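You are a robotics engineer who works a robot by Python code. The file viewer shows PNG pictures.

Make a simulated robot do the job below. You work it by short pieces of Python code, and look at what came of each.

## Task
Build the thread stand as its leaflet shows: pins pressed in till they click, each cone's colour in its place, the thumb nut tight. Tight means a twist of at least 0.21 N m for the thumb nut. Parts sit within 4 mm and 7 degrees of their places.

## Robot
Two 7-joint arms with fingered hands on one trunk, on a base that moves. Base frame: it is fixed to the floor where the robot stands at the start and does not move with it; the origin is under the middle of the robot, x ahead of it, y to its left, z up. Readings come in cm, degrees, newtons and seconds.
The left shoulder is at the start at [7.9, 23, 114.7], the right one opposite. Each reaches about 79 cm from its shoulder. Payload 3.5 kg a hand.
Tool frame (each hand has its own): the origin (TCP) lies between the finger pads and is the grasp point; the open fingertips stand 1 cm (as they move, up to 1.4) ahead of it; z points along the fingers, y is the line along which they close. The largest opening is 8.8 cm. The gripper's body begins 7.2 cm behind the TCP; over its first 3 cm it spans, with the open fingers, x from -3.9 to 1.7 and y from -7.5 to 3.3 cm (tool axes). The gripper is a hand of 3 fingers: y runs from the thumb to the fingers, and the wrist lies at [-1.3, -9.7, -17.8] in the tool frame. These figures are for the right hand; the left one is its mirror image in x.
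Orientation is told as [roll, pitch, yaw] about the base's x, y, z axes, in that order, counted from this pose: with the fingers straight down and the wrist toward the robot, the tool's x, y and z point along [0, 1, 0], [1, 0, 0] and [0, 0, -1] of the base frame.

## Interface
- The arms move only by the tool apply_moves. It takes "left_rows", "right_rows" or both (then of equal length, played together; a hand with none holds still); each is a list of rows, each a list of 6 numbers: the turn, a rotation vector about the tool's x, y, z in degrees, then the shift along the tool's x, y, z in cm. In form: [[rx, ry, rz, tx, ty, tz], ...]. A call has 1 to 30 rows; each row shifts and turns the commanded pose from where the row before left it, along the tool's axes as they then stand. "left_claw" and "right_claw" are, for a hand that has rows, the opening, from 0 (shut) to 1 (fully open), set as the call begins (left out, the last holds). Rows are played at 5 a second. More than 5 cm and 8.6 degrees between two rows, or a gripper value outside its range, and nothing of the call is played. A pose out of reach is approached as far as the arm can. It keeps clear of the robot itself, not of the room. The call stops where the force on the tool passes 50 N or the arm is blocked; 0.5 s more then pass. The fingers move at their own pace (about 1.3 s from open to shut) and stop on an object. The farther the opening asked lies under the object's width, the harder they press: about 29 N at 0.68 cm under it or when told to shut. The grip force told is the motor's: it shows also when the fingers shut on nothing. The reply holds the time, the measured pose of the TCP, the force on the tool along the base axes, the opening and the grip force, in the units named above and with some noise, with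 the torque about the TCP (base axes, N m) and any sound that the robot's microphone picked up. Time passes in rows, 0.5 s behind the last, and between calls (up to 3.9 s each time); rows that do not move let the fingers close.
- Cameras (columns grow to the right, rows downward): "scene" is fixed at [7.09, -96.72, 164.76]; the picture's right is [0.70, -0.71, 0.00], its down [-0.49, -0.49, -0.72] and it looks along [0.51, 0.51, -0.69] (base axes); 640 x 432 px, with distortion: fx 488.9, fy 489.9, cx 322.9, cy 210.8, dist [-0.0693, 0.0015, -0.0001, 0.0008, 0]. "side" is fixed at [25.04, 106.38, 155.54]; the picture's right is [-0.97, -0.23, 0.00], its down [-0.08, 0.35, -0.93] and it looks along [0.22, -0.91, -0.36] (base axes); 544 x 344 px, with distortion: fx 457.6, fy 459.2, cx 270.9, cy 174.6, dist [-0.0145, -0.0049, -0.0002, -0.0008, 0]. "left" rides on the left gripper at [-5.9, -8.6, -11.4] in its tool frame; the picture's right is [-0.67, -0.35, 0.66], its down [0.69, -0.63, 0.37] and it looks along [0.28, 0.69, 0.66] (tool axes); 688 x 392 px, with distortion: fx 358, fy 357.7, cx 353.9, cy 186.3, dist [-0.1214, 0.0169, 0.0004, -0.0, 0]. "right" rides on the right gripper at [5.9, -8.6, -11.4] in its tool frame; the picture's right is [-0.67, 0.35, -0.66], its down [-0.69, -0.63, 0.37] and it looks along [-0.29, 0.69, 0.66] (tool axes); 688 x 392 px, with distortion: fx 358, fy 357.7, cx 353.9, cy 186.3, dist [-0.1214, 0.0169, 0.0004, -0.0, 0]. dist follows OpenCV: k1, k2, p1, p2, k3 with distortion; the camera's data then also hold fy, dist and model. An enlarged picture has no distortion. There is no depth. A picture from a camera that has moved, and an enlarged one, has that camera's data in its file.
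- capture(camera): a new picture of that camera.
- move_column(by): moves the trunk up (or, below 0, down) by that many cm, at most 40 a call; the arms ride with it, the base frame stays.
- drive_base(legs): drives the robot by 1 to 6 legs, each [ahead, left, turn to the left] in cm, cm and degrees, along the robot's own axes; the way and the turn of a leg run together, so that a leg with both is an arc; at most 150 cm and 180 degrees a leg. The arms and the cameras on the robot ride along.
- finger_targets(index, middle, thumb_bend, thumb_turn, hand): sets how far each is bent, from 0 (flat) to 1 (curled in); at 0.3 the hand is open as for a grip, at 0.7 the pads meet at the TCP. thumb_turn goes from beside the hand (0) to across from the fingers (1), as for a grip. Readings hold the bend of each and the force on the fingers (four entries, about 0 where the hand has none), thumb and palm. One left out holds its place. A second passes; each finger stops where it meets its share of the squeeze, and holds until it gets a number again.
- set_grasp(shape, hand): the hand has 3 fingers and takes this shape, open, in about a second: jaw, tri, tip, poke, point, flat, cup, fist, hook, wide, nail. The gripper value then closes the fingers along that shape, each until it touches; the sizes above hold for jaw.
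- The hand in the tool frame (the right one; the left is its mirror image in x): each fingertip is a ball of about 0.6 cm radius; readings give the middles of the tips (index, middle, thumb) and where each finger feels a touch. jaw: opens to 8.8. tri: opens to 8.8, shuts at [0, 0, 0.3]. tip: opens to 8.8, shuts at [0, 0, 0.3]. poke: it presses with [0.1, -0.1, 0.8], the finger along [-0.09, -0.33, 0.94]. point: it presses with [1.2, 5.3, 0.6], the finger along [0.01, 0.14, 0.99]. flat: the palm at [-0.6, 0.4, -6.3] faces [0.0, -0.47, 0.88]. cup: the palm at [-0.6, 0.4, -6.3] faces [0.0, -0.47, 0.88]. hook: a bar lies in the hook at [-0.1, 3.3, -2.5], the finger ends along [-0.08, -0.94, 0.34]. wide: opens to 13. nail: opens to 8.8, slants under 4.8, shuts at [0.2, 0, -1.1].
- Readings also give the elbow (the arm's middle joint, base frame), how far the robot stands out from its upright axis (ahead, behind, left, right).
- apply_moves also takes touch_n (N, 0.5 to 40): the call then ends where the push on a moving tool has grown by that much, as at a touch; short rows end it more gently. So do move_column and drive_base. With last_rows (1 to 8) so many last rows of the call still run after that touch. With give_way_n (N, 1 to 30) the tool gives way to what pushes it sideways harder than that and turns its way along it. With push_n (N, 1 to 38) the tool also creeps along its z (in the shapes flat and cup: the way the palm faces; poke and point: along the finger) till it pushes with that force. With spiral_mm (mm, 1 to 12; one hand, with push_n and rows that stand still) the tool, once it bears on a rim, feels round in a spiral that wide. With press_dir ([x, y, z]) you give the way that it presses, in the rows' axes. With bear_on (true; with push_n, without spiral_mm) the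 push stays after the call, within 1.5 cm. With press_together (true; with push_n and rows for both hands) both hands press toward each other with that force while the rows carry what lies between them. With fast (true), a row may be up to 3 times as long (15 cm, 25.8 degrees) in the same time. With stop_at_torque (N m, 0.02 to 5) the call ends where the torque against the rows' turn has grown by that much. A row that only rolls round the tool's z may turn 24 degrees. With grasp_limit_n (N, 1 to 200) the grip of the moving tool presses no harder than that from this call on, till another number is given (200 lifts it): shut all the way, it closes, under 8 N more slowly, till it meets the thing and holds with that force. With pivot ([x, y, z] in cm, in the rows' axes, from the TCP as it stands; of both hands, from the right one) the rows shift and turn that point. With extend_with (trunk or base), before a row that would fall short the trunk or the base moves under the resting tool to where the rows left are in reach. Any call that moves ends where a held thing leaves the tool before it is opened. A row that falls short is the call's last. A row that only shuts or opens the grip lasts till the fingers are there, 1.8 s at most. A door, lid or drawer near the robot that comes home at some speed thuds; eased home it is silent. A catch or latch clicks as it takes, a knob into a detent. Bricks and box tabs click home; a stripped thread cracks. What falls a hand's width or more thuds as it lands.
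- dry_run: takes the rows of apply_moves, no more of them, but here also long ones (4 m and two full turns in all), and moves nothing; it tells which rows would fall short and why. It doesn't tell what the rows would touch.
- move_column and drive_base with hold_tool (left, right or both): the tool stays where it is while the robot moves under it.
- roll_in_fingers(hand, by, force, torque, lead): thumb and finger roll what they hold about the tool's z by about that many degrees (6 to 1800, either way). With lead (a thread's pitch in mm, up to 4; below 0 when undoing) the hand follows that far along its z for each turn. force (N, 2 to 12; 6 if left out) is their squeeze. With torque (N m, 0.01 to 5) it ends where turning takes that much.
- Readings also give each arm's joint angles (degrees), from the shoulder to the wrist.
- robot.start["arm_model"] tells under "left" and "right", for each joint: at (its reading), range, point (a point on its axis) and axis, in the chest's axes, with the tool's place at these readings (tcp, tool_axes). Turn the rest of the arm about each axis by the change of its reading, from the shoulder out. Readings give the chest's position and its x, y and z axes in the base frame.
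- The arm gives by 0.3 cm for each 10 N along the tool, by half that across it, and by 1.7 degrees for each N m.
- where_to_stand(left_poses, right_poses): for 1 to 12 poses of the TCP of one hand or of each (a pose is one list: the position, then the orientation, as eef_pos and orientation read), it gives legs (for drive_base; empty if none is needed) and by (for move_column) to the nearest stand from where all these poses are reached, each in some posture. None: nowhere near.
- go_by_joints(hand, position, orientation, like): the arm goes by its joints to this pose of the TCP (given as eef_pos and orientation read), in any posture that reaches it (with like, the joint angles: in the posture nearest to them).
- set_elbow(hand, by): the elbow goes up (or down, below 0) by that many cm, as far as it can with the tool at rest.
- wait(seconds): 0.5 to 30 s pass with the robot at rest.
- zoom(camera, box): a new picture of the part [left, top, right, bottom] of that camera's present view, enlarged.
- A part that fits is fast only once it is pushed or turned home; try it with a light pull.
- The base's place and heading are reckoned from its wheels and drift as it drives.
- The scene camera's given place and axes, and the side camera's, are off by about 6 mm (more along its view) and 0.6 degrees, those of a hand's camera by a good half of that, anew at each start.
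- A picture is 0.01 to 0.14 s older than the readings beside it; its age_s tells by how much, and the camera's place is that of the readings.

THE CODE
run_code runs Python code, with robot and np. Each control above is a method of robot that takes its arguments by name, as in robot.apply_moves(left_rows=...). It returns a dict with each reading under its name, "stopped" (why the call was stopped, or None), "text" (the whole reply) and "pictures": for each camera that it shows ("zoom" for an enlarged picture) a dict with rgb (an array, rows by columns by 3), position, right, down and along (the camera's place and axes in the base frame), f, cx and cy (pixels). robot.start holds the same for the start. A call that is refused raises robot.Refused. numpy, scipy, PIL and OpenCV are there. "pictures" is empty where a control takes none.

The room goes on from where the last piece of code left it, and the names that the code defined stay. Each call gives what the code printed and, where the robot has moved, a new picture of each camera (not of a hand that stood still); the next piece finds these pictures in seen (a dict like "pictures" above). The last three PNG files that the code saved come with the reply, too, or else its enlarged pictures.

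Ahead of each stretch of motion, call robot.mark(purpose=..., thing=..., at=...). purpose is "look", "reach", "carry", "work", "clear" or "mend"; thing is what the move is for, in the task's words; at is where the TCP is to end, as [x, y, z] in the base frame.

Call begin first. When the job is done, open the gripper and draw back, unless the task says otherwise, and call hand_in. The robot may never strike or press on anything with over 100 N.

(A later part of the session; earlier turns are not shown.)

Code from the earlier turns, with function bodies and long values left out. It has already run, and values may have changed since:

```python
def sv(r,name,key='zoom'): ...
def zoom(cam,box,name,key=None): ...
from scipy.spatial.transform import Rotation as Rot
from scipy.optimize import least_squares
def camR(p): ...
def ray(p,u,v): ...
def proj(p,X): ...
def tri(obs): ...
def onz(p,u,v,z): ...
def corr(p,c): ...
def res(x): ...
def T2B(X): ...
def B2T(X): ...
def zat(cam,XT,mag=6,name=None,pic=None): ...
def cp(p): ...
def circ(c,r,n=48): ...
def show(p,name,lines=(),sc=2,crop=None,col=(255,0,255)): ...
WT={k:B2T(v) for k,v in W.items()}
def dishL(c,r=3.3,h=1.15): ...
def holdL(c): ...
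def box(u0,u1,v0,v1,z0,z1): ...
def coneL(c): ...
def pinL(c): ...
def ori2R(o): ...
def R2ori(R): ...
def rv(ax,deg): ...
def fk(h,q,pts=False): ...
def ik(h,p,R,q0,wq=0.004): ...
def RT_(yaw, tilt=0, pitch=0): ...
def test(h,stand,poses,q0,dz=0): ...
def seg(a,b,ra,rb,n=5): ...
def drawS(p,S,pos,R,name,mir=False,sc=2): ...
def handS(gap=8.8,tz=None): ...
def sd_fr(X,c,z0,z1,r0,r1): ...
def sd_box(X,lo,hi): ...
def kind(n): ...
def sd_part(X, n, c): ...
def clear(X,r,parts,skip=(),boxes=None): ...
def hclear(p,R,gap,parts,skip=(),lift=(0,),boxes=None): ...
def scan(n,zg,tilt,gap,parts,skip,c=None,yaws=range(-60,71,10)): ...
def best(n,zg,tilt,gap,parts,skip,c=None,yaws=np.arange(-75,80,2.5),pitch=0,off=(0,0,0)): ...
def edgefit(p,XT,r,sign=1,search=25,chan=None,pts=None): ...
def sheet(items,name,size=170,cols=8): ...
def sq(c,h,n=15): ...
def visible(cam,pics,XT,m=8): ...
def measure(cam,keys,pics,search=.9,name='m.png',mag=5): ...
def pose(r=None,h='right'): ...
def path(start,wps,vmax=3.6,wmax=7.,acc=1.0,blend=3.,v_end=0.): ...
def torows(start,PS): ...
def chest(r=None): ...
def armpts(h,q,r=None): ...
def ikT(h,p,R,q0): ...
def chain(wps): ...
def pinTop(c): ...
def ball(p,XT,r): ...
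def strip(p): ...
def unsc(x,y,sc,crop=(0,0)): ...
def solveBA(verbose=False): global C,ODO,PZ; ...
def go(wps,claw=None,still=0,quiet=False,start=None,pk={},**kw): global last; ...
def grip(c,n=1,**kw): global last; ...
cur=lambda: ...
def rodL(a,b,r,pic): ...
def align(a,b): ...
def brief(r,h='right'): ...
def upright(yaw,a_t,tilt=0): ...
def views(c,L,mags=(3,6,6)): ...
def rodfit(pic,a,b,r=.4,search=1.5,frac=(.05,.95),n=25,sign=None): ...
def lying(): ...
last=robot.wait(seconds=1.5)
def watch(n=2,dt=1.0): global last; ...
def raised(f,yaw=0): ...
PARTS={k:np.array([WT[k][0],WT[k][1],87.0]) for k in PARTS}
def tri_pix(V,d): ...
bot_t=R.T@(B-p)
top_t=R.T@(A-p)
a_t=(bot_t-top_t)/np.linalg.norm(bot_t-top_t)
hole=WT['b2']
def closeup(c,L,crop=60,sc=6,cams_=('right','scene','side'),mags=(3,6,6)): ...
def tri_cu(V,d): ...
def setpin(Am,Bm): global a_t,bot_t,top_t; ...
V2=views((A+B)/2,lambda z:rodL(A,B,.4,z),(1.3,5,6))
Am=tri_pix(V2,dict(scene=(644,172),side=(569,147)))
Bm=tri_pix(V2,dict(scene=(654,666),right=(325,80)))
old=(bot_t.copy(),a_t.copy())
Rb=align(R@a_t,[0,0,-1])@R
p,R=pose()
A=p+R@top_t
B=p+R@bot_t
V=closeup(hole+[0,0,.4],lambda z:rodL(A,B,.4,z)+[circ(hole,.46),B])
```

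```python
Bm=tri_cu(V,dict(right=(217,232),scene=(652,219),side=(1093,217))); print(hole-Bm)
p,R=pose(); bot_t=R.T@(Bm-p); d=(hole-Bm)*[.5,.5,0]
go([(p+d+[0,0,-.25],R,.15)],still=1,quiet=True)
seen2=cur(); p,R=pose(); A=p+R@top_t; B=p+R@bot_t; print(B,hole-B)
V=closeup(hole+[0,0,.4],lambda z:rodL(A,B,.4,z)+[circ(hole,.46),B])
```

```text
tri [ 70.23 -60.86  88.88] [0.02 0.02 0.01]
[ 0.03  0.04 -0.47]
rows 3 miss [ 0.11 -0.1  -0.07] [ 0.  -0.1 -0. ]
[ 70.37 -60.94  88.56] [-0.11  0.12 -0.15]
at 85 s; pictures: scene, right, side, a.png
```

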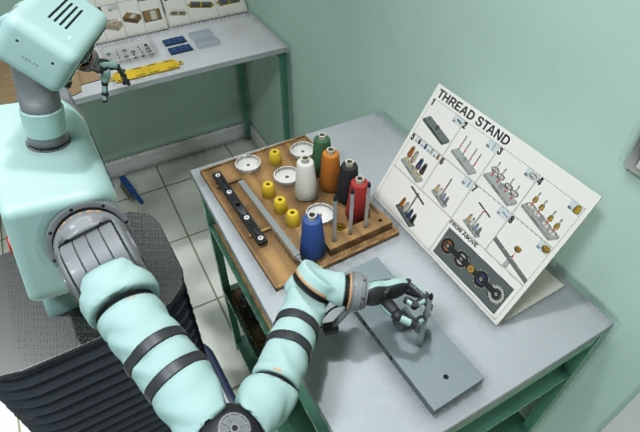

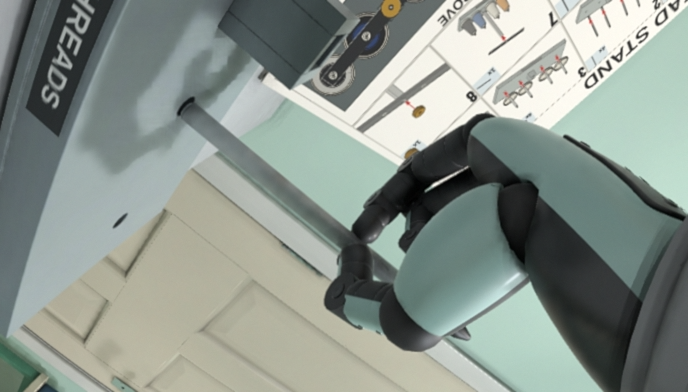

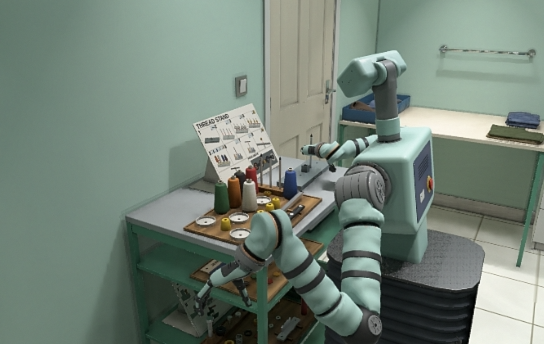

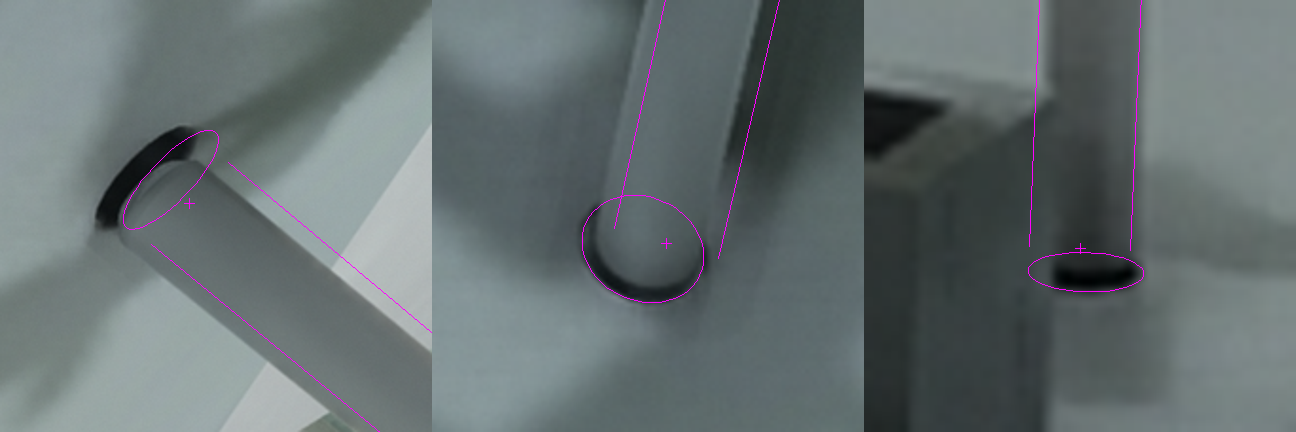

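```python
p,R=pose(); go([(p+[0,0,-1.7],R,.2)],touch_n=2.5)
seen2=cur(); p,R=pose(); A=p+R@top_t; B=p+R@bot_t; print(B,hole-B)
V=closeup(hole+[0,0,.4],lambda z:rodL(A,B,.4,z)+[circ(hole,.46),B])
```

```text
rows 9 miss [ 0.08 -0.04  1.07] [ 0.1  0.1 -0. ]
t 87.0 stop stopped in row 6 (right hand): the force on the tool changed by as much as was asked; the commanded pose now lies on the row's line, as far along as the tool got | T [ 70.83 -61.51  96.26] ori [-81.4   1.4  20.4] F [-0.8 -0.  -0.7] M [-0.02 -0.01 -0.01] gap 0.08 grip 4.7 
   tips [[0.44, 0.53, -0.99], [-0.75, -0.14, -4.77], [0.28, -1.06, -1.11]] ff [4.3, 0.1, 0.1, 0.0, 4.3, 0.1] 
   q [15.4, 78.6, -22.3, 125.4, 13.5, -90.6, 36.2] elbow [ 34. -67. 105.] chest z 112.34
   >> stopped in row 6 (right hand): the force on the tool changed by as much as was asked; the commanded pose now lies on the row's line, as far along as the tool got
   touch [[0.53, 0.12, -0.62], None, [0.27, -0.58, -0.66]] meanF None
[ 70.43 -60.97  87.93] [-0.17  0.15  0.48]
at 87 s; pictures: scene, right, side, a.png
```

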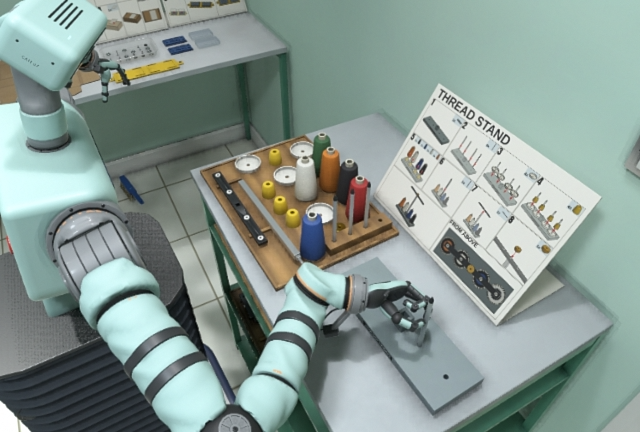

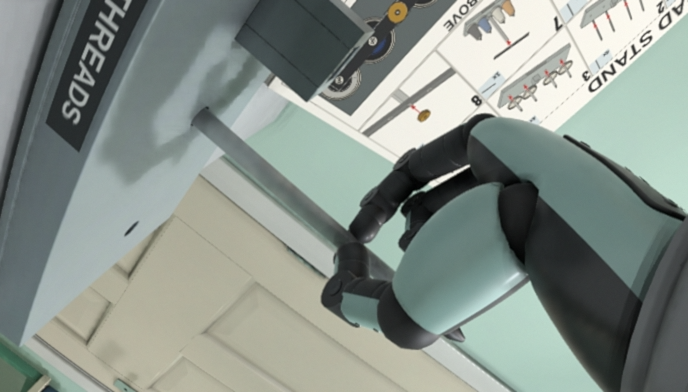

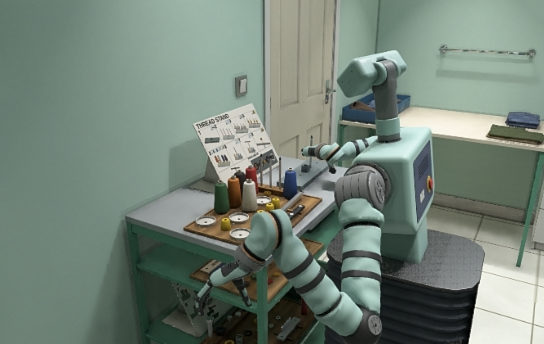

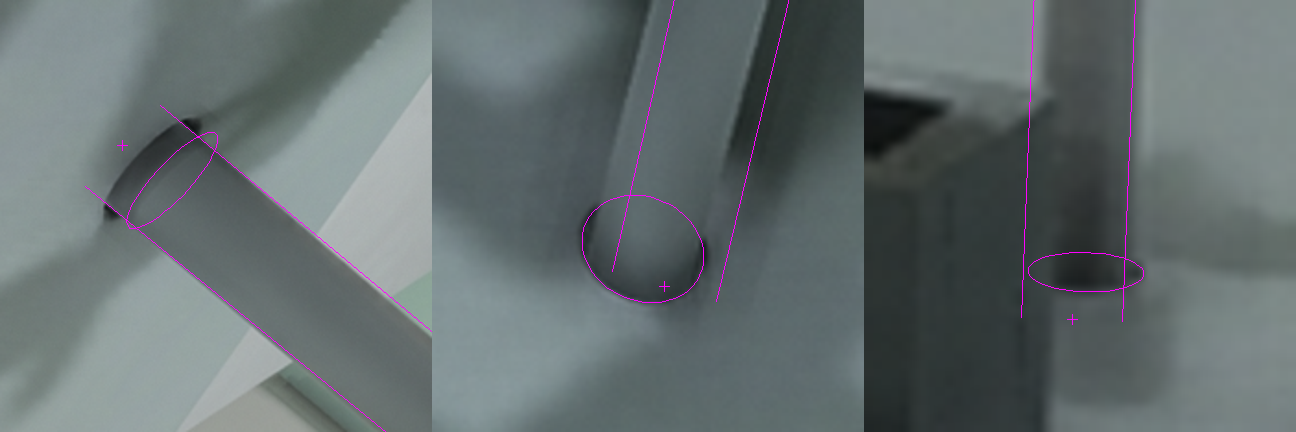

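```python
V2=views(A+[0,0,-3],lambda z:rodL(A,B,.4,z)+[A],(0,6,6))
```

```text
at 87 s; pictures: b.png, c.png
```

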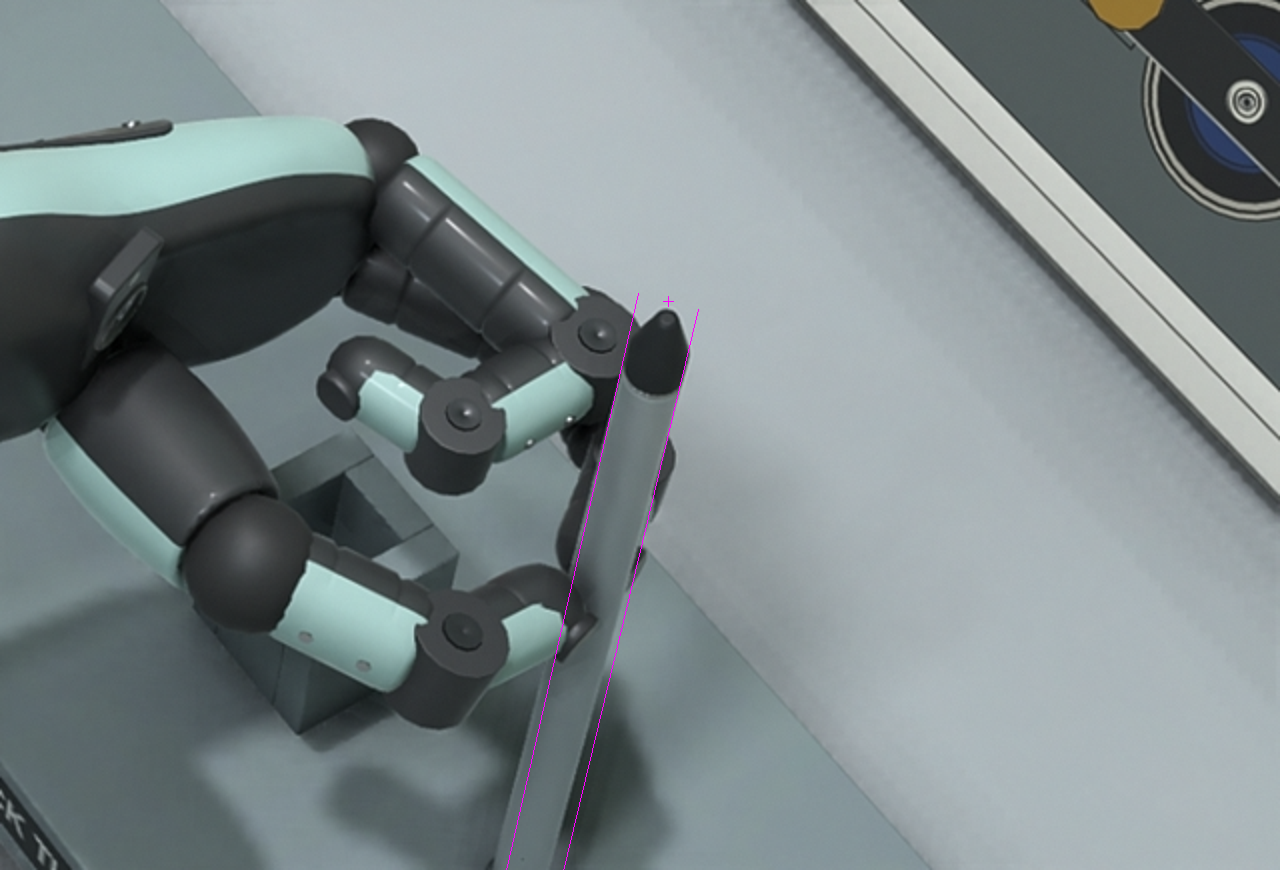

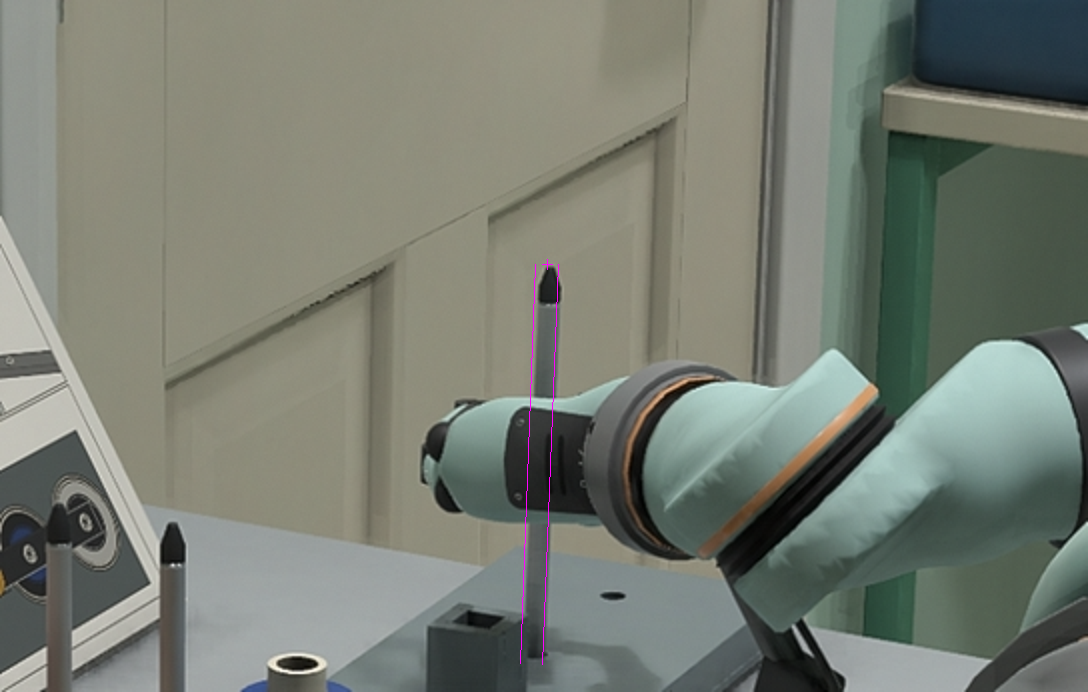

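```python
print(tri_pix(V2,dict(scene=(667,318),side=(549,267))))
robot.mark(purpose='work',thing='pin',at=list(T2B(p+[0,0,-.8])))
p,R=pose(); go([(p+[0,0,-1.0],R,.15)],touch_n=4.5)
seen2=cur(); p,R=pose(); A=p+R@top_t; B=p+R@bot_t; print(A)
V2=views(A+[0,0,-3],lambda z:rodL(A,B,.4,z)+[A],(0,6,6))
```

```text
tri [ 70.17 -60.96 102.75] [0.04 0.04]
[ 70.17 -60.96 102.75]
rows 7 miss [-0.03 -0.01  0.79] [-0.  -0.   0.1]
t 88.3 stop stopped in row 4 (right hand): the force on the tool changed by as much as was asked; the commanded pose now lies on the row's line, as far along as the tool got | T [ 70.8  -61.52  96.05] ori [-81.4   1.4  20.5] F [-0.1 -0.1 -2.3] M [-0.08 -0.02  0.  ] gap 0.06 grip 4.8 
   tips [[0.44, 0.53, -0.99], [-0.75, -0.14, -4.77], [0.38, -0.94, -1.19]] ff [4.2, 0.0, 0.0, 0.0, 4.5, 0.0] 
   q [15.4, 78.3, -22.5, 125.3, 13.1, -90.6, 36.2] elbow [ 34. -66. 105.] chest z 112.33
   >> stopped in row 4 (right hand): the force on the tool changed by as much as was asked; the commanded pose now lies on the row's line, as far along as the tool got
   touch [[0.43, 0.07, -0.55], None, [0.34, -0.61, -0.63]] meanF None
[ 70.19 -60.86 102.68]
at 88 s; pictures: scene, side, b.png, c.png
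```

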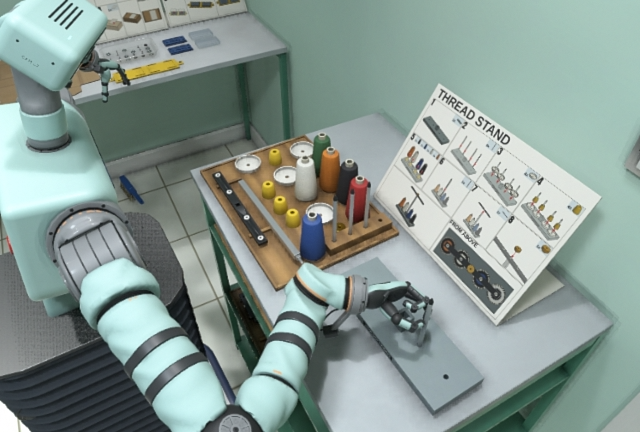

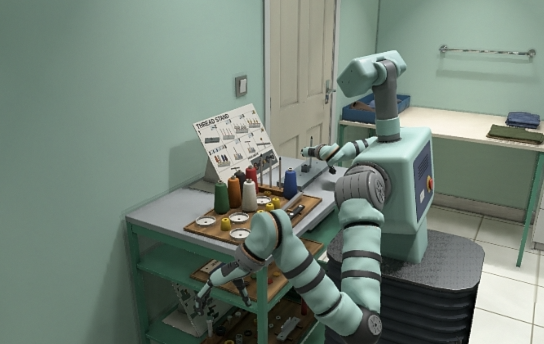

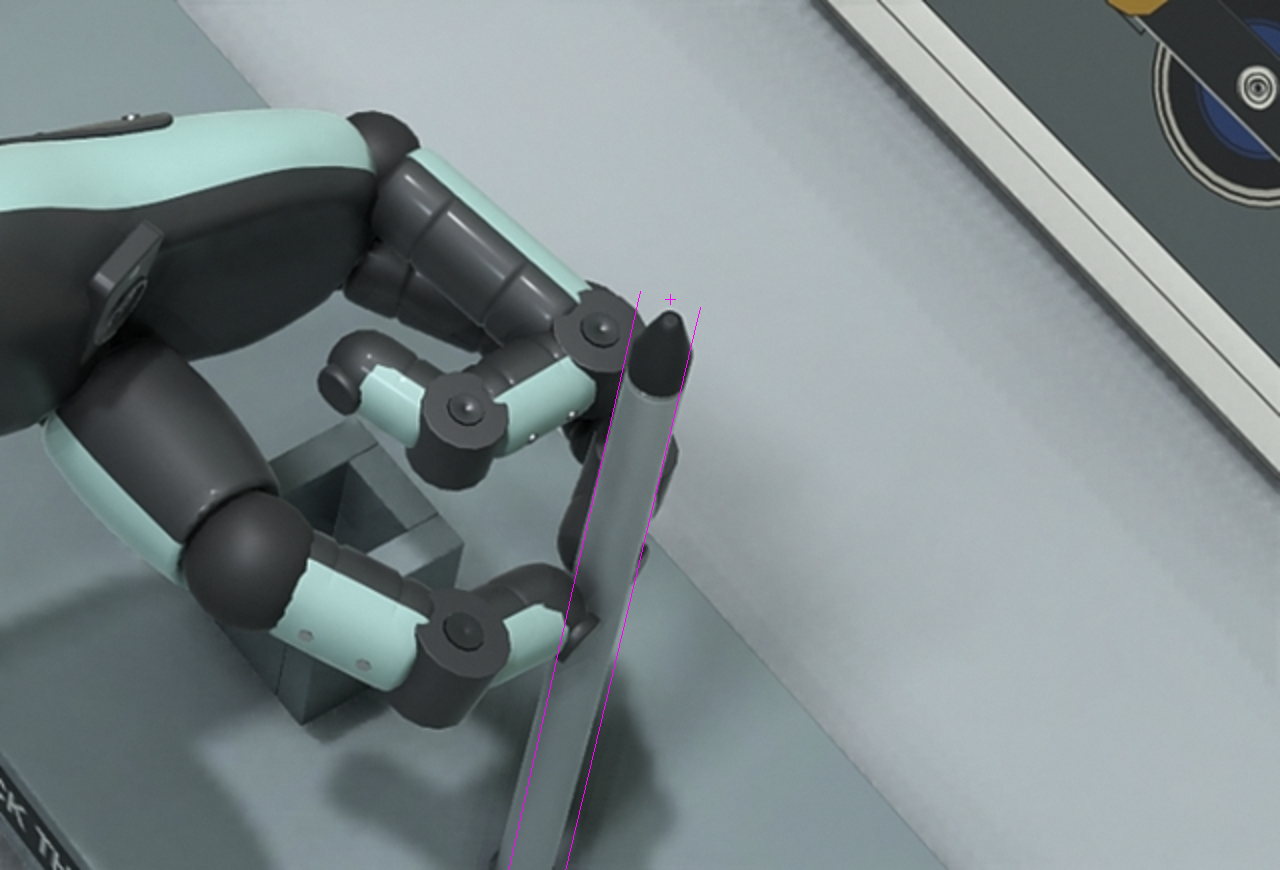

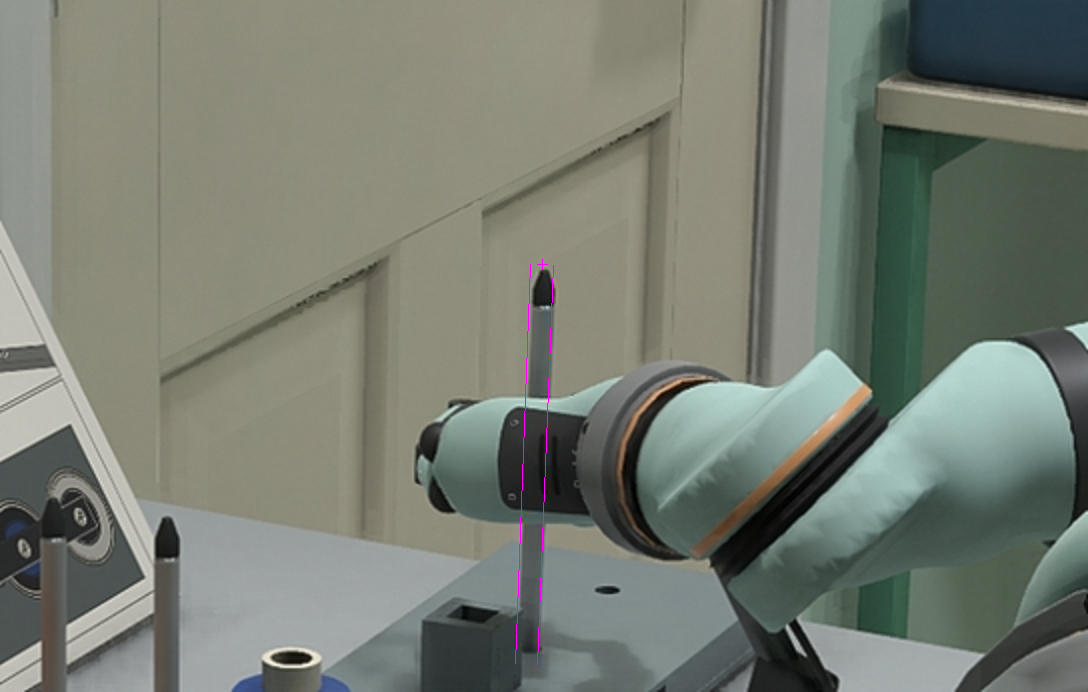

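```python
print(tri_pix(V2,dict(scene=(671,320),side=(543,270))))
p,R=pose(); go([(p+[0,0,-1.1],R,.2)],touch_n=14,still=2)
seen2=cur(); p,R=pose(); A=p+R@top_t; B=p+R@bot_t; print(A)
V2=views(A+[0,0,-3],lambda z:rodL(A,B,.4,z)+[A],(0,6,6))
```

```text
tri [ 70.18 -60.98 102.44] [0.04 0.04]
[ 70.18 -60.98 102.44]
rows 8 miss [-0.05  0.03  0.23] [-0.2 -0.2 -0.1]
t 90.1 stop None | T [ 70.75 -61.49  95.18] ori [-81.6   1.3  20.4] F [0.5 0.5 4. ] M [ 0.02 -0.    0.01] gap 0.05 grip 5.0 
   tips [[0.44, 0.53, -0.99], [-0.75, -0.14, -4.77], [0.29, -1.04, -1.1]] ff [4.0, 0.0, 0.1, 0.0, 4.2, 0.0] 
   q [15.2, 77.2, -23.4, 124.3, 11.2, -90.1, 36.5] elbow [ 34. -66. 104.] chest z 112.36
   touch [[0.38, 0.04, -0.64], None, [0.06, -0.58, -0.56]] meanF [-0.26  0.29  3.45]
[ 70.13 -60.82 101.81]
at 90 s; pictures: scene, right, side, b.png, c.png
```

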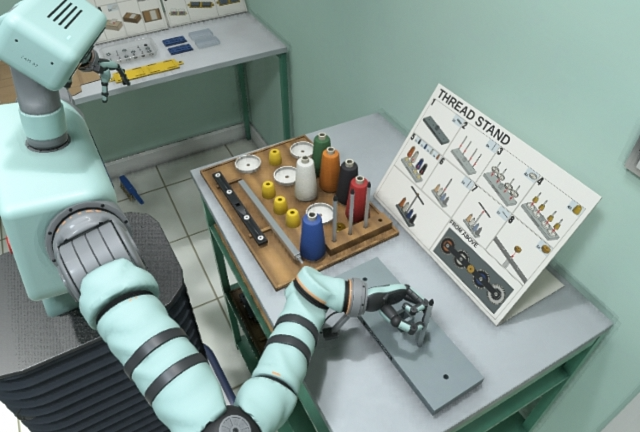

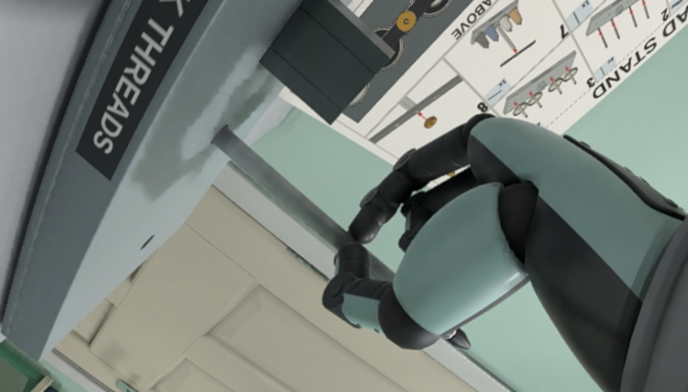

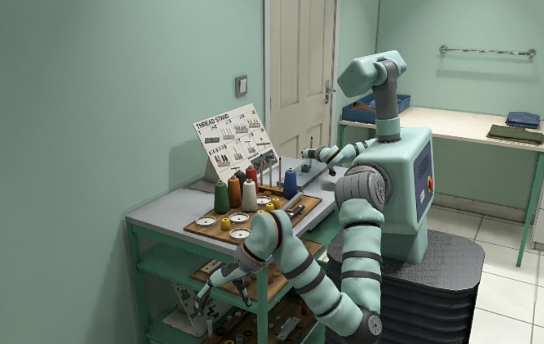

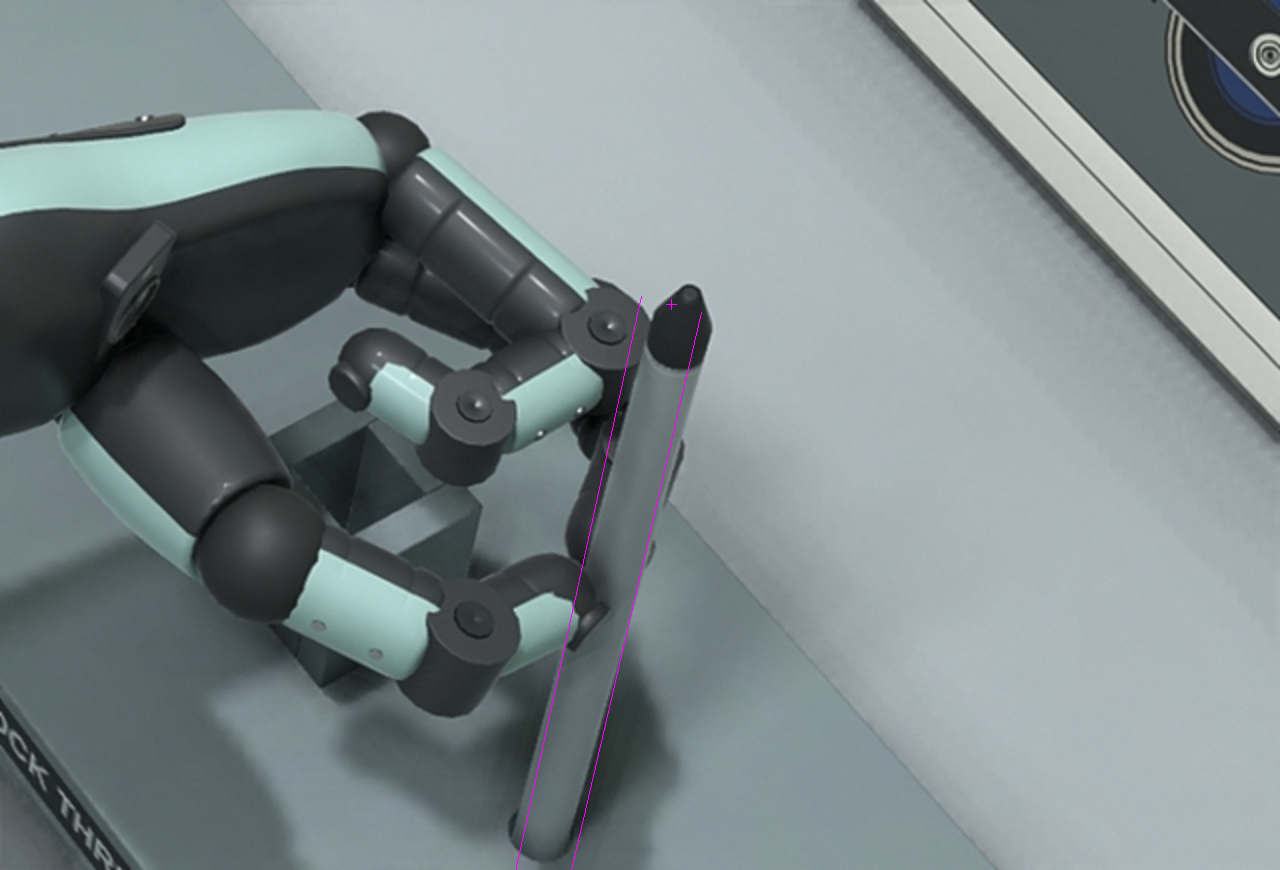

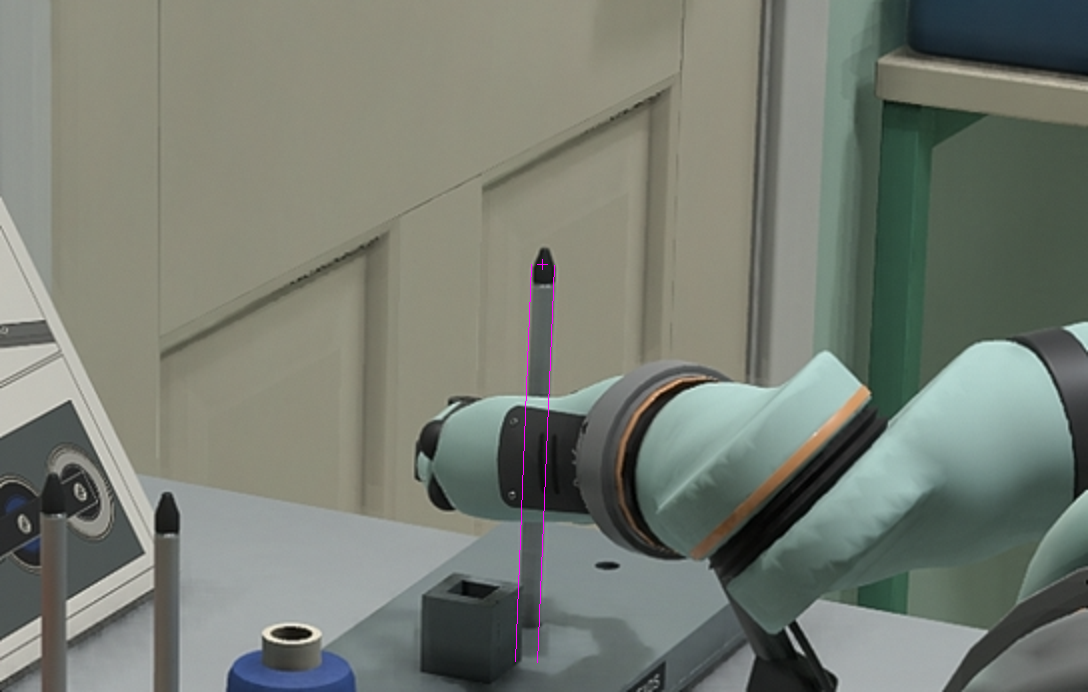

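```python
print(tri_pix(V2,dict(scene=(689,293),side=(543,249))))
PARTS['pinB2']=np.r_[WT['b2'][:2],87.6]
Pn=dict(PARTS)
for order in [(0,1,2),(2,1,0)]:
    Pn=dict(PARTS)
    for i,hb in zip(order,['b3','b1','b0']):
        scan('pin%d'%i,96.5,90,2.2,Pn,['pin%d'%i],yaws=range(-70,21,10)); del Pn['pin%d'%i]
        scan(hb,96.3,90,2.2,Pn,[],c=WT[hb],yaws=range(-100,-20,10)); Pn['pin'+hb]=np.r_[WT[hb][:2],87.2]
    print()
```

```text
tri [ 70.19 -61.01 102.3 ] [0.03 0.03]
[ 70.19 -61.01 102.3 ]
pin0 -70:-1.8blue -60:-1.8blue -50:-1.4blue -40:-0.8blue -30:-0.4blue -20:-0.1blue -10:0.3blue 0:0.1pin1 10:-0.3pin1 20:-0.6pin1
b3 -100:3.7pinB2 -90:4.0pinB2 -80:4.3table -70:4.3table -60:4.3table -50:4.3table -40:4.3table -30:4.6table
pin1 -70:-1.8blue -60:-0.6blue -50:0.7blue -40:1.6pin2 -30:1.4pin2 -20:1.1pin2 -10:0.7pin2 0:0.2pin2 10:-0.1pin2 20:-0.5pin2
b1 -100:2.7rimN -90:3.0socke -80:2.9socke -70:2.7socke -60:2.7socke -50:2.7socke -40:2.6socke -30:1.8pinB2
pin2 -70:-2.5blue -60:-2.4blue -50:-1.0blue -40:1.2blue -30:2.3red -20:2.3plate -10:0.4pinb1 0:-3.1pinb1 10:-3.6pinb1 20:-0.1pinb1
b0 -100:2.2blue -90:2.7rimN -80:2.4pinb1 -70:1.7pinb1 -60:1.3pinb1 -50:0.9pinb1 -40:0.3pinb1 -30:-0.4pinb1

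pin2 -70:-2.5blue -60:-2.4blue -50:-1.1pin1 -40:-0.5pin1 -30:-0.1pin1 -20:0.4pin1 -10:0.7pin1 0:1.0pin1 10:0.2socke 20:1.0socke
b3 -100:3.7pinB2 -90:4.0pinB2 -80:4.3table -70:4.3table -60:4.3table -50:4.3table -40:4.3table -30:4.6table
pin1 -70:-1.8blue -60:-0.8pin0 -50:-1.0pin0 -40:-0.4pin0 -30:-0.0pin0 -20:0.3pin0 -10:0.7pin0 0:1.0pin0 10:0.3socke 20:-0.3socke
b1 -100:2.7rimN -90:3.0socke -80:2.9socke -70:2.7socke -60:2.7socke -50:2.7socke -40:2.6socke -30:1.8pinB2
pin0 -70:-1.8blue -60:-1.8blue -50:-1.4blue -40:-0.8blue -30:-0.4blue -20:-0.1blue -10:0.3blue 0:0.5blue 10:0.5blue 20:-1.6pinb1
b0 -100:2.2blue -90:2.7rimN -80:2.4pinb1 -70:1.7pinb1 -60:1.3pinb1 -50:0.9pinb1 -40:0.3pinb1 -30:-0.4pinb1
at 90 s; pictures: none, as the robot has not moved
```

```python
for zg in (98.5,99.3):
    Pn=dict(PARTS)
    for i,hb in zip((0,1,2),['b3','b1','b0']):
        scan('pin%d'%i,zg,90,2.0,Pn,['pin%d'%i],yaws=range(-70,21,10)); del Pn['pin%d'%i]; Pn['pin'+hb]=np.r_[WT[hb][:2],87.2]
def armclear(q,parts,skip=()):
    _,_,Pp=armpts('right',q); S=np.vstack([seg(Pp[3],Pp[4],5.5,4.8,3),seg(Pp[4],Pp[5],4.6,4.6,8),seg(Pp[1],Pp[3],5,5,6)]); return clear(S[:,:3],S[:,3],parts,skip),Pp[3]
def check(wps,gap,parts,skip=(),pk={},start=None,q=None,every=1,arm=True):
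    PS=path(start or pose(),wps,**pk); q=np.array(last['right_joint angles']) if q is None else q; out=[]; wa=(99,)
    for i,(p,R) in enumerate(PS):
        c=hclear(p,R,gap,parts,skip); out.append('%.1f%s'%(c[0],c[1][:5]))
        if arm and (i%2==0 or i==len(PS)-1):
            q,e,m=ikT('right',p,R,q); a,el=armclear(q,parts,skip)
            if a[0]<wa[0]: wa=(round(a[0],1),a[1],i)
    print(len(PS),'rows:',' '.join(out)); 
    if arm: print('   arm',wa,'q end',q.round(),'elbow',el.round(),'err %.2f'%e)
    return PS,q
```

```text
pin0 -70:-0.8blue -60:-0.7blue -50:-0.3blue -40:0.3blue -30:0.5blue -20:0.7blue -10:0.6pin1 0:0.1pin1 10:-0.2pin1 20:-0.6pin1
pin1 -70:-1.5blue -60:-0.4blue -50:1.0blue -40:1.7pin2 -30:1.5pin2 -20:1.2pin2 -10:0.7pin2 0:0.3pin2 10:-0.0pin2 20:-0.4pin2
pin2 -70:-2.3blue -60:-2.0blue -50:-0.8blue -40:1.4blue -30:2.6red -20:2.9red -10:0.4pinb1 0:-3.1pinb1 10:-3.6pinb1 20:-0.1pinb1
pin0 -70:-0.0blue -60:0.0blue -50:0.3blue -40:0.7blue -30:1.0blue -20:1.0pin1 -10:0.6pin1 0:0.1pin1 10:-0.2pin1 20:-0.6pin1
pin1 -70:-1.4blue -60:-0.3blue -50:1.1blue -40:1.7pin2 -30:1.5pin2 -20:1.2pin2 -10:0.7pin2 0:0.3pin2 10:-0.0pin2 20:-0.4pin2
pin2 -70:-2.2blue -60:-2.0blue -50:-0.6blue -40:1.5blue -30:3.0red -20:3.0red -10:0.4pinb1 0:-3.1pinb1 10:-3.6pinb1 20:-0.1pinb1
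at 90 s; pictures: none, as the robot has not moved
```

```python
p,R=pose(); Rg=RT_(-25,90); GOFF=np.array([0,-.2,.22]); g=np.r_[WT['pin0'][:2],99.3]-Rg@GOFF; pre=g-Rg@[0,0,6.5]
w1=[(p+R@[0,0,-3.2]+[0,0,.5],R,1.2,1.5),([66.5,-53,105],RT_(12,-45),None,4),([65,-46,107],RT_(-5,15),None,4),(pre+[-.5,-1,2.5],RT_(-20,70),None,3),(pre,Rg)]
PS,q=check(w1,2.6,PARTS,pk=dict(wmax=8.,acc=1.2)); chain([(w[0],w[1]) for w in w1]+[(g,Rg)])
print(hclear(pre,Rg,8.8,PARTS))
```

```text
28 rows: 0.7pinB2 0.8pinB2 1.3pinB2 2.0pinB2 2.6pinB2 3.5pinB2 4.6pinB2 5.9pinB2 7.1pinB2 8.1pinB2 8.9pinB2 9.7pinB2 10.6pinB2 11.4pinB2 12.1pinB2 12.7pinB2 13.0pin0 12.0pin0 11.0pin0 10.0pin0 9.0pin0 8.1pin0 7.2pin0 6.1blue 5.2blue 4.5blue 4.0blue 3.9blue
   arm (np.float64(4.4), 'table', 27) q end [  3.  17.  22. 128.  86. -56.  68.] elbow [ 27. -47.  83.] err 0.00
every row is in reach
(np.float64(3.3927205771917563), 'blue')
at 90 s; pictures: scene, side
```

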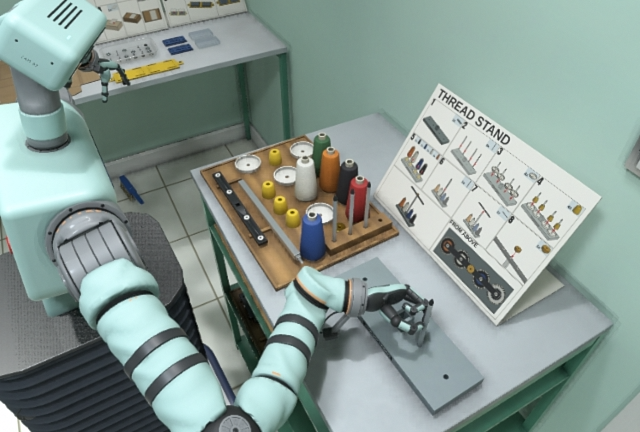

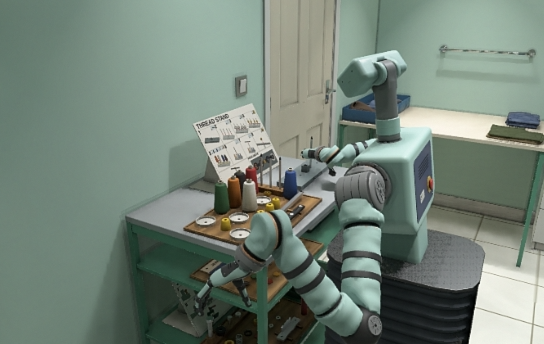

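```python
CMD=None
def go(wps,claw=None,still=0,quiet=False,pk={},lead=0,**kw):
    global last,CMD
    s=CMD or pose(); PS=path(s,wps,**pk); rows=[[0.]*6]*lead+torows(s,PS)+[[0.]*6]*still
    assert len(rows)<=30,len(rows)
    if claw is not None: kw['right_claw']=float(claw)
    last=robot.apply_moves(right_rows=rows,**kw); p,R=pose(); m=p-PS[-1][0]; mr=Rot.from_matrix(R@PS[-1][1].T).as_rotvec()
    print('rows',len(rows),'miss',m,np.degrees(mr).round(1))
    if last['stopped'] or 'push_n' in kw or np.linalg.norm(m)>.6: CMD=(p,R)
    else: CMD=(PS[-1][0]+m*.25,Rot.from_rotvec(mr*.25).as_matrix()@PS[-1][1])
    if not quiet: brief(last)
    return last
robot.mark(purpose='clear',thing='pin',at=list(T2B(w1[0][0])))
grip(.3)
robot.mark(purpose='reach',thing='pin',at=list(T2B(g)))
go(w1,pk=dict(wmax=8.,acc=1.2))
last=robot.set_grasp(shape='jaw',hand='right')
seen2=cur()
V=views(WT['pin0']+[0,0,-3],lambda z:sum([rodL(np.r_[WT['pin%d'%i][:2],89],WT['pin%d'%i],.4,z) for i in range(3)],[]),(2.5,6,0))
```

```text
t 92.5 stop None | T [ 70.72 -61.52  95.14] ori [-81.5   1.4  20.4] F [-0.2 -0.7  1.6] M [0.04 0.   0.01] gap 2.66 grip 0.1 
   tips [[0.22, 2.01, -0.99], [-0.75, -0.26, -3.98], [0.12, -2.1, -1.21]] ff [0.0, 0.1, 0.1, 0.1, 0.0, 0.0] 
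   q [15.1, 77.3, -23.3, 124.5, 11.3, -90.1, 36.5] elbow [ 33. -66. 104.] chest z 112.36
   touch None meanF [0.16 0.   0.38]
rows 28 miss [-0.01 -0.09 -0.05] [0.  0.1 0.1]
t 99.2 stop None | T [ 67.42 -38.57  99.25] ori [ 90.    0.1 -24.9] F [-0.6  0.2 -0.2] M [-0.    0.01  0.  ] gap 2.68 grip 0.1 
   tips [[0.22, 2.01, -0.99], [-0.75, -0.26, -3.98], [0.12, -2.1, -1.21]] ff [0.0, 0.0, 0.0, 0.0, 0.0, 0.1] 
   q [8.7, 4.7, 29.7, 129.3, 88.3, -72.0, 67.5] elbow [ 29. -41.  82.] chest z 112.41
   touch None meanF None
at 101 s; pictures: scene, right, side, a.png, b.png
```

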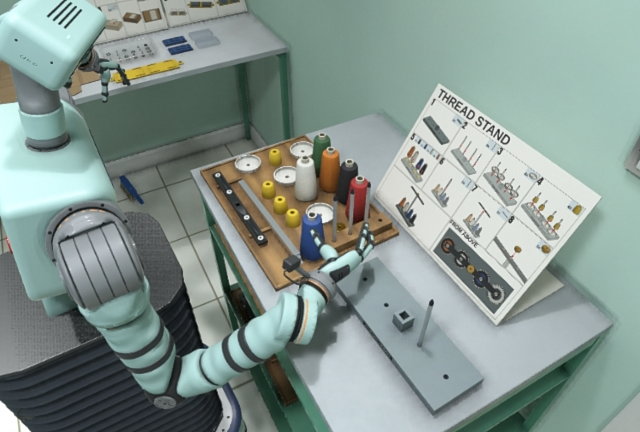

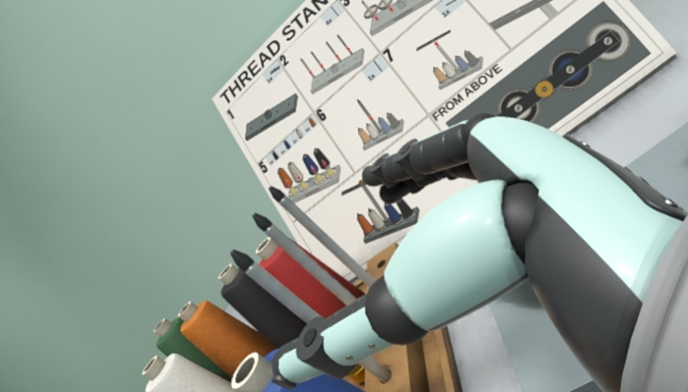

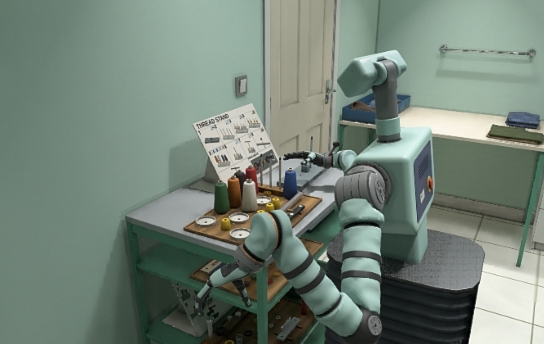

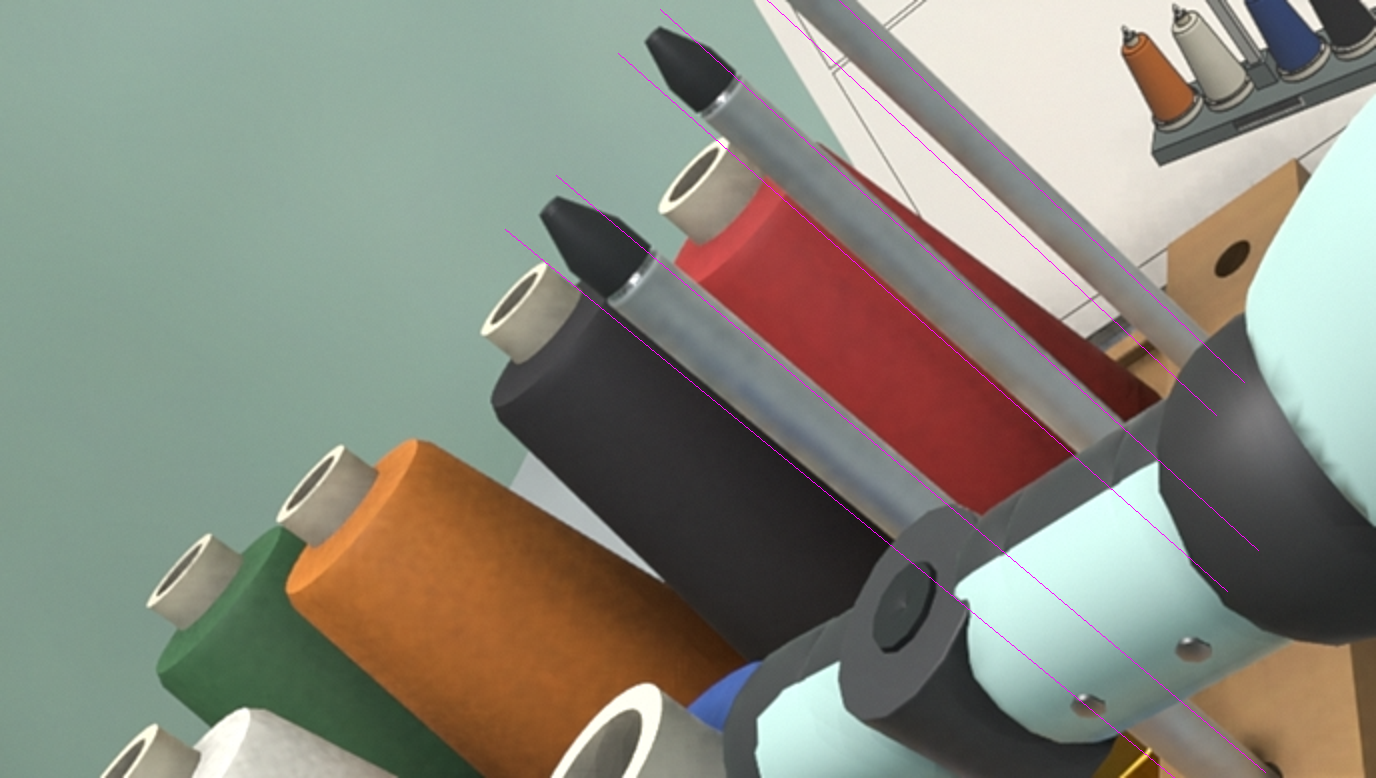

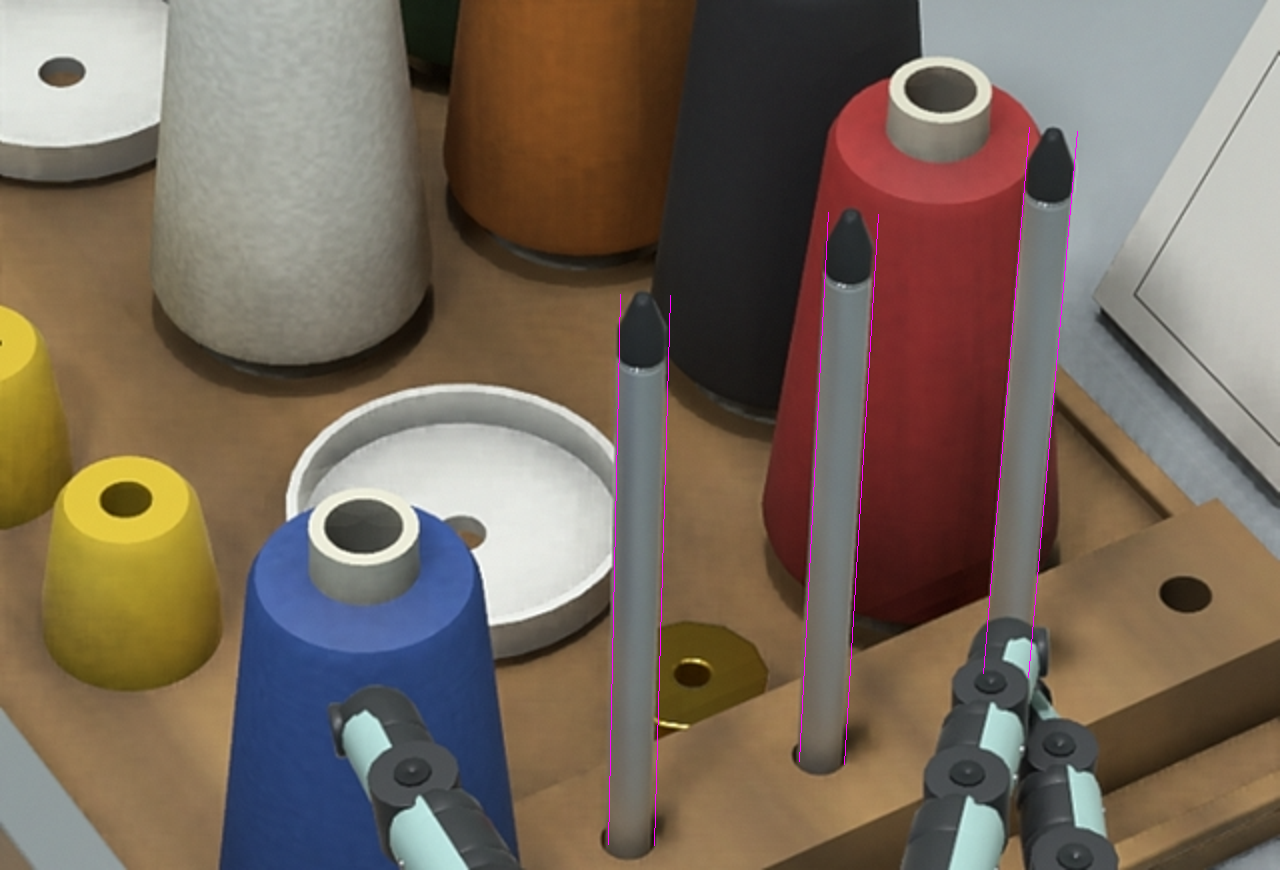

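```python
def localize(keys,extra=(),search=.5,name='m.png',mag=4):
    """returns the true TCP minus the reported TCP (table frame), from known round features in the hand camera"""
    pics={'right':robot.capture(camera='right')['pictures']['right']}
    ob=[(o['p'],WT[o['k']],o['uv']) for o in measure('right',keys,pics,search=search,name=name,mag=mag)]+list(extra)
    p,R=pose()
    def f(x):
        e=[]
        for pic,X,uv in ob:
            Xr=Rot.from_rotvec(np.radians(x[3:])).inv().apply(np.array(X)-p-x[:3])+p; q=cp(pic); dep=(T2B(Xr)-q['position'])@q['along']; e+=list((proj(q,T2B(Xr))-uv)*dep/q['f']/.03)
        return np.r_[e,x[:3]/.2,x[3:]/.2]
    s=least_squares(f,np.zeros(6),loss='soft_l1',f_scale=1.5); sd=np.sqrt(np.diag(np.linalg.inv(s.jac.T@s.jac)))
    print('true-reported',s.x,'sd',sd[:3],'res',np.abs(s.fun[:-6]).max().round(1)); return s.x[:3]
z=V['right']
off=localize(['red','black','orange','green','white','blue'],extra=[(z,WT['pin0'],unsc(549,208,2)),(z,WT['pin1'],unsc(654,36,2))])
```

```text
red off cm [ 0.14 -0.05]; black off cm [ 0.11 -0.05]; orange off cm [ 0.09 -0.03]; green off cm [ 0.05 -0.01]; white off cm [0.08 0.01]; blue off cm [ 0.21 -0.  ]; 
true-reported [-0.02  0.13  0.18 -0.26  0.22 -0.09] sd [0.06 0.06 0.04] res 1.6
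at 101 s; pictures: m.png
```

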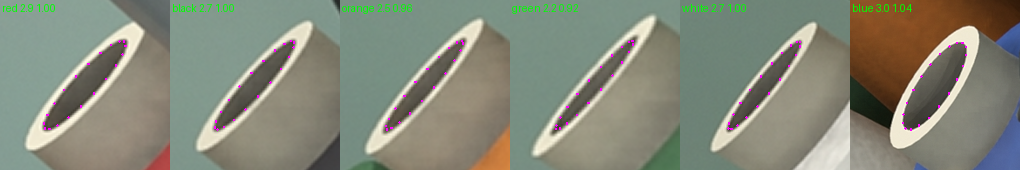

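```python
GOFF=np.array([0,-.2,.2]); pin=np.r_[WT['pin0'][:2]+[-.03,.02],99.3]; g=pin-Rg@GOFF-off
go([(g-Rg@[0,0,3],Rg,.7,.5),(g,Rg,.9)],claw=.23,pk=dict(acc=.4))
seen2=cur(); p,R=pose(); tips=np.array(last['right_fingertips'])@R.T+p+off
z=zat('scene',pin,6,pic=seen2); u,v=proj(cp(z),T2B(pin)).astype(int); show(z,'a.png',rodL(pin-[0,0,3],pin+[0,0,2.6],.4,z)+[circ(pin,.4)]+[ball(z,t,.5) for t in tips],sc=4,crop=(u-130,v-110,u+130,v+110))
print('pin in tool',R.T@(pin-p-off))
```

```text
rows 10 miss [ 0.17  0.03 -0.15] [0.  0.1 0.1]
t 103.3 stop None | T [ 70.34 -32.64  98.97] ori [ 90.    0.1 -24.9] F [ 0.2 -0.4  0.4] M [-0.   -0.03  0.  ] gap 1.92 grip 0.1 
   tips [[0.49, 1.56, 0.28], [-0.92, 1.62, 0.34], [-0.05, -1.66, 0.3]] ff [0.1, 0.1, 0.0, 0.0, 0.1, 0.0] 
   q [8.5, 12.5, 12.0, 128.1, 69.6, -53.1, 73.9] elbow [ 30. -44.  82.] chest z 112.37
   touch None meanF None
pin in tool [ 0.14 -0.34  0.1 ]
at 103 s; pictures: scene, right, side, a.png
```

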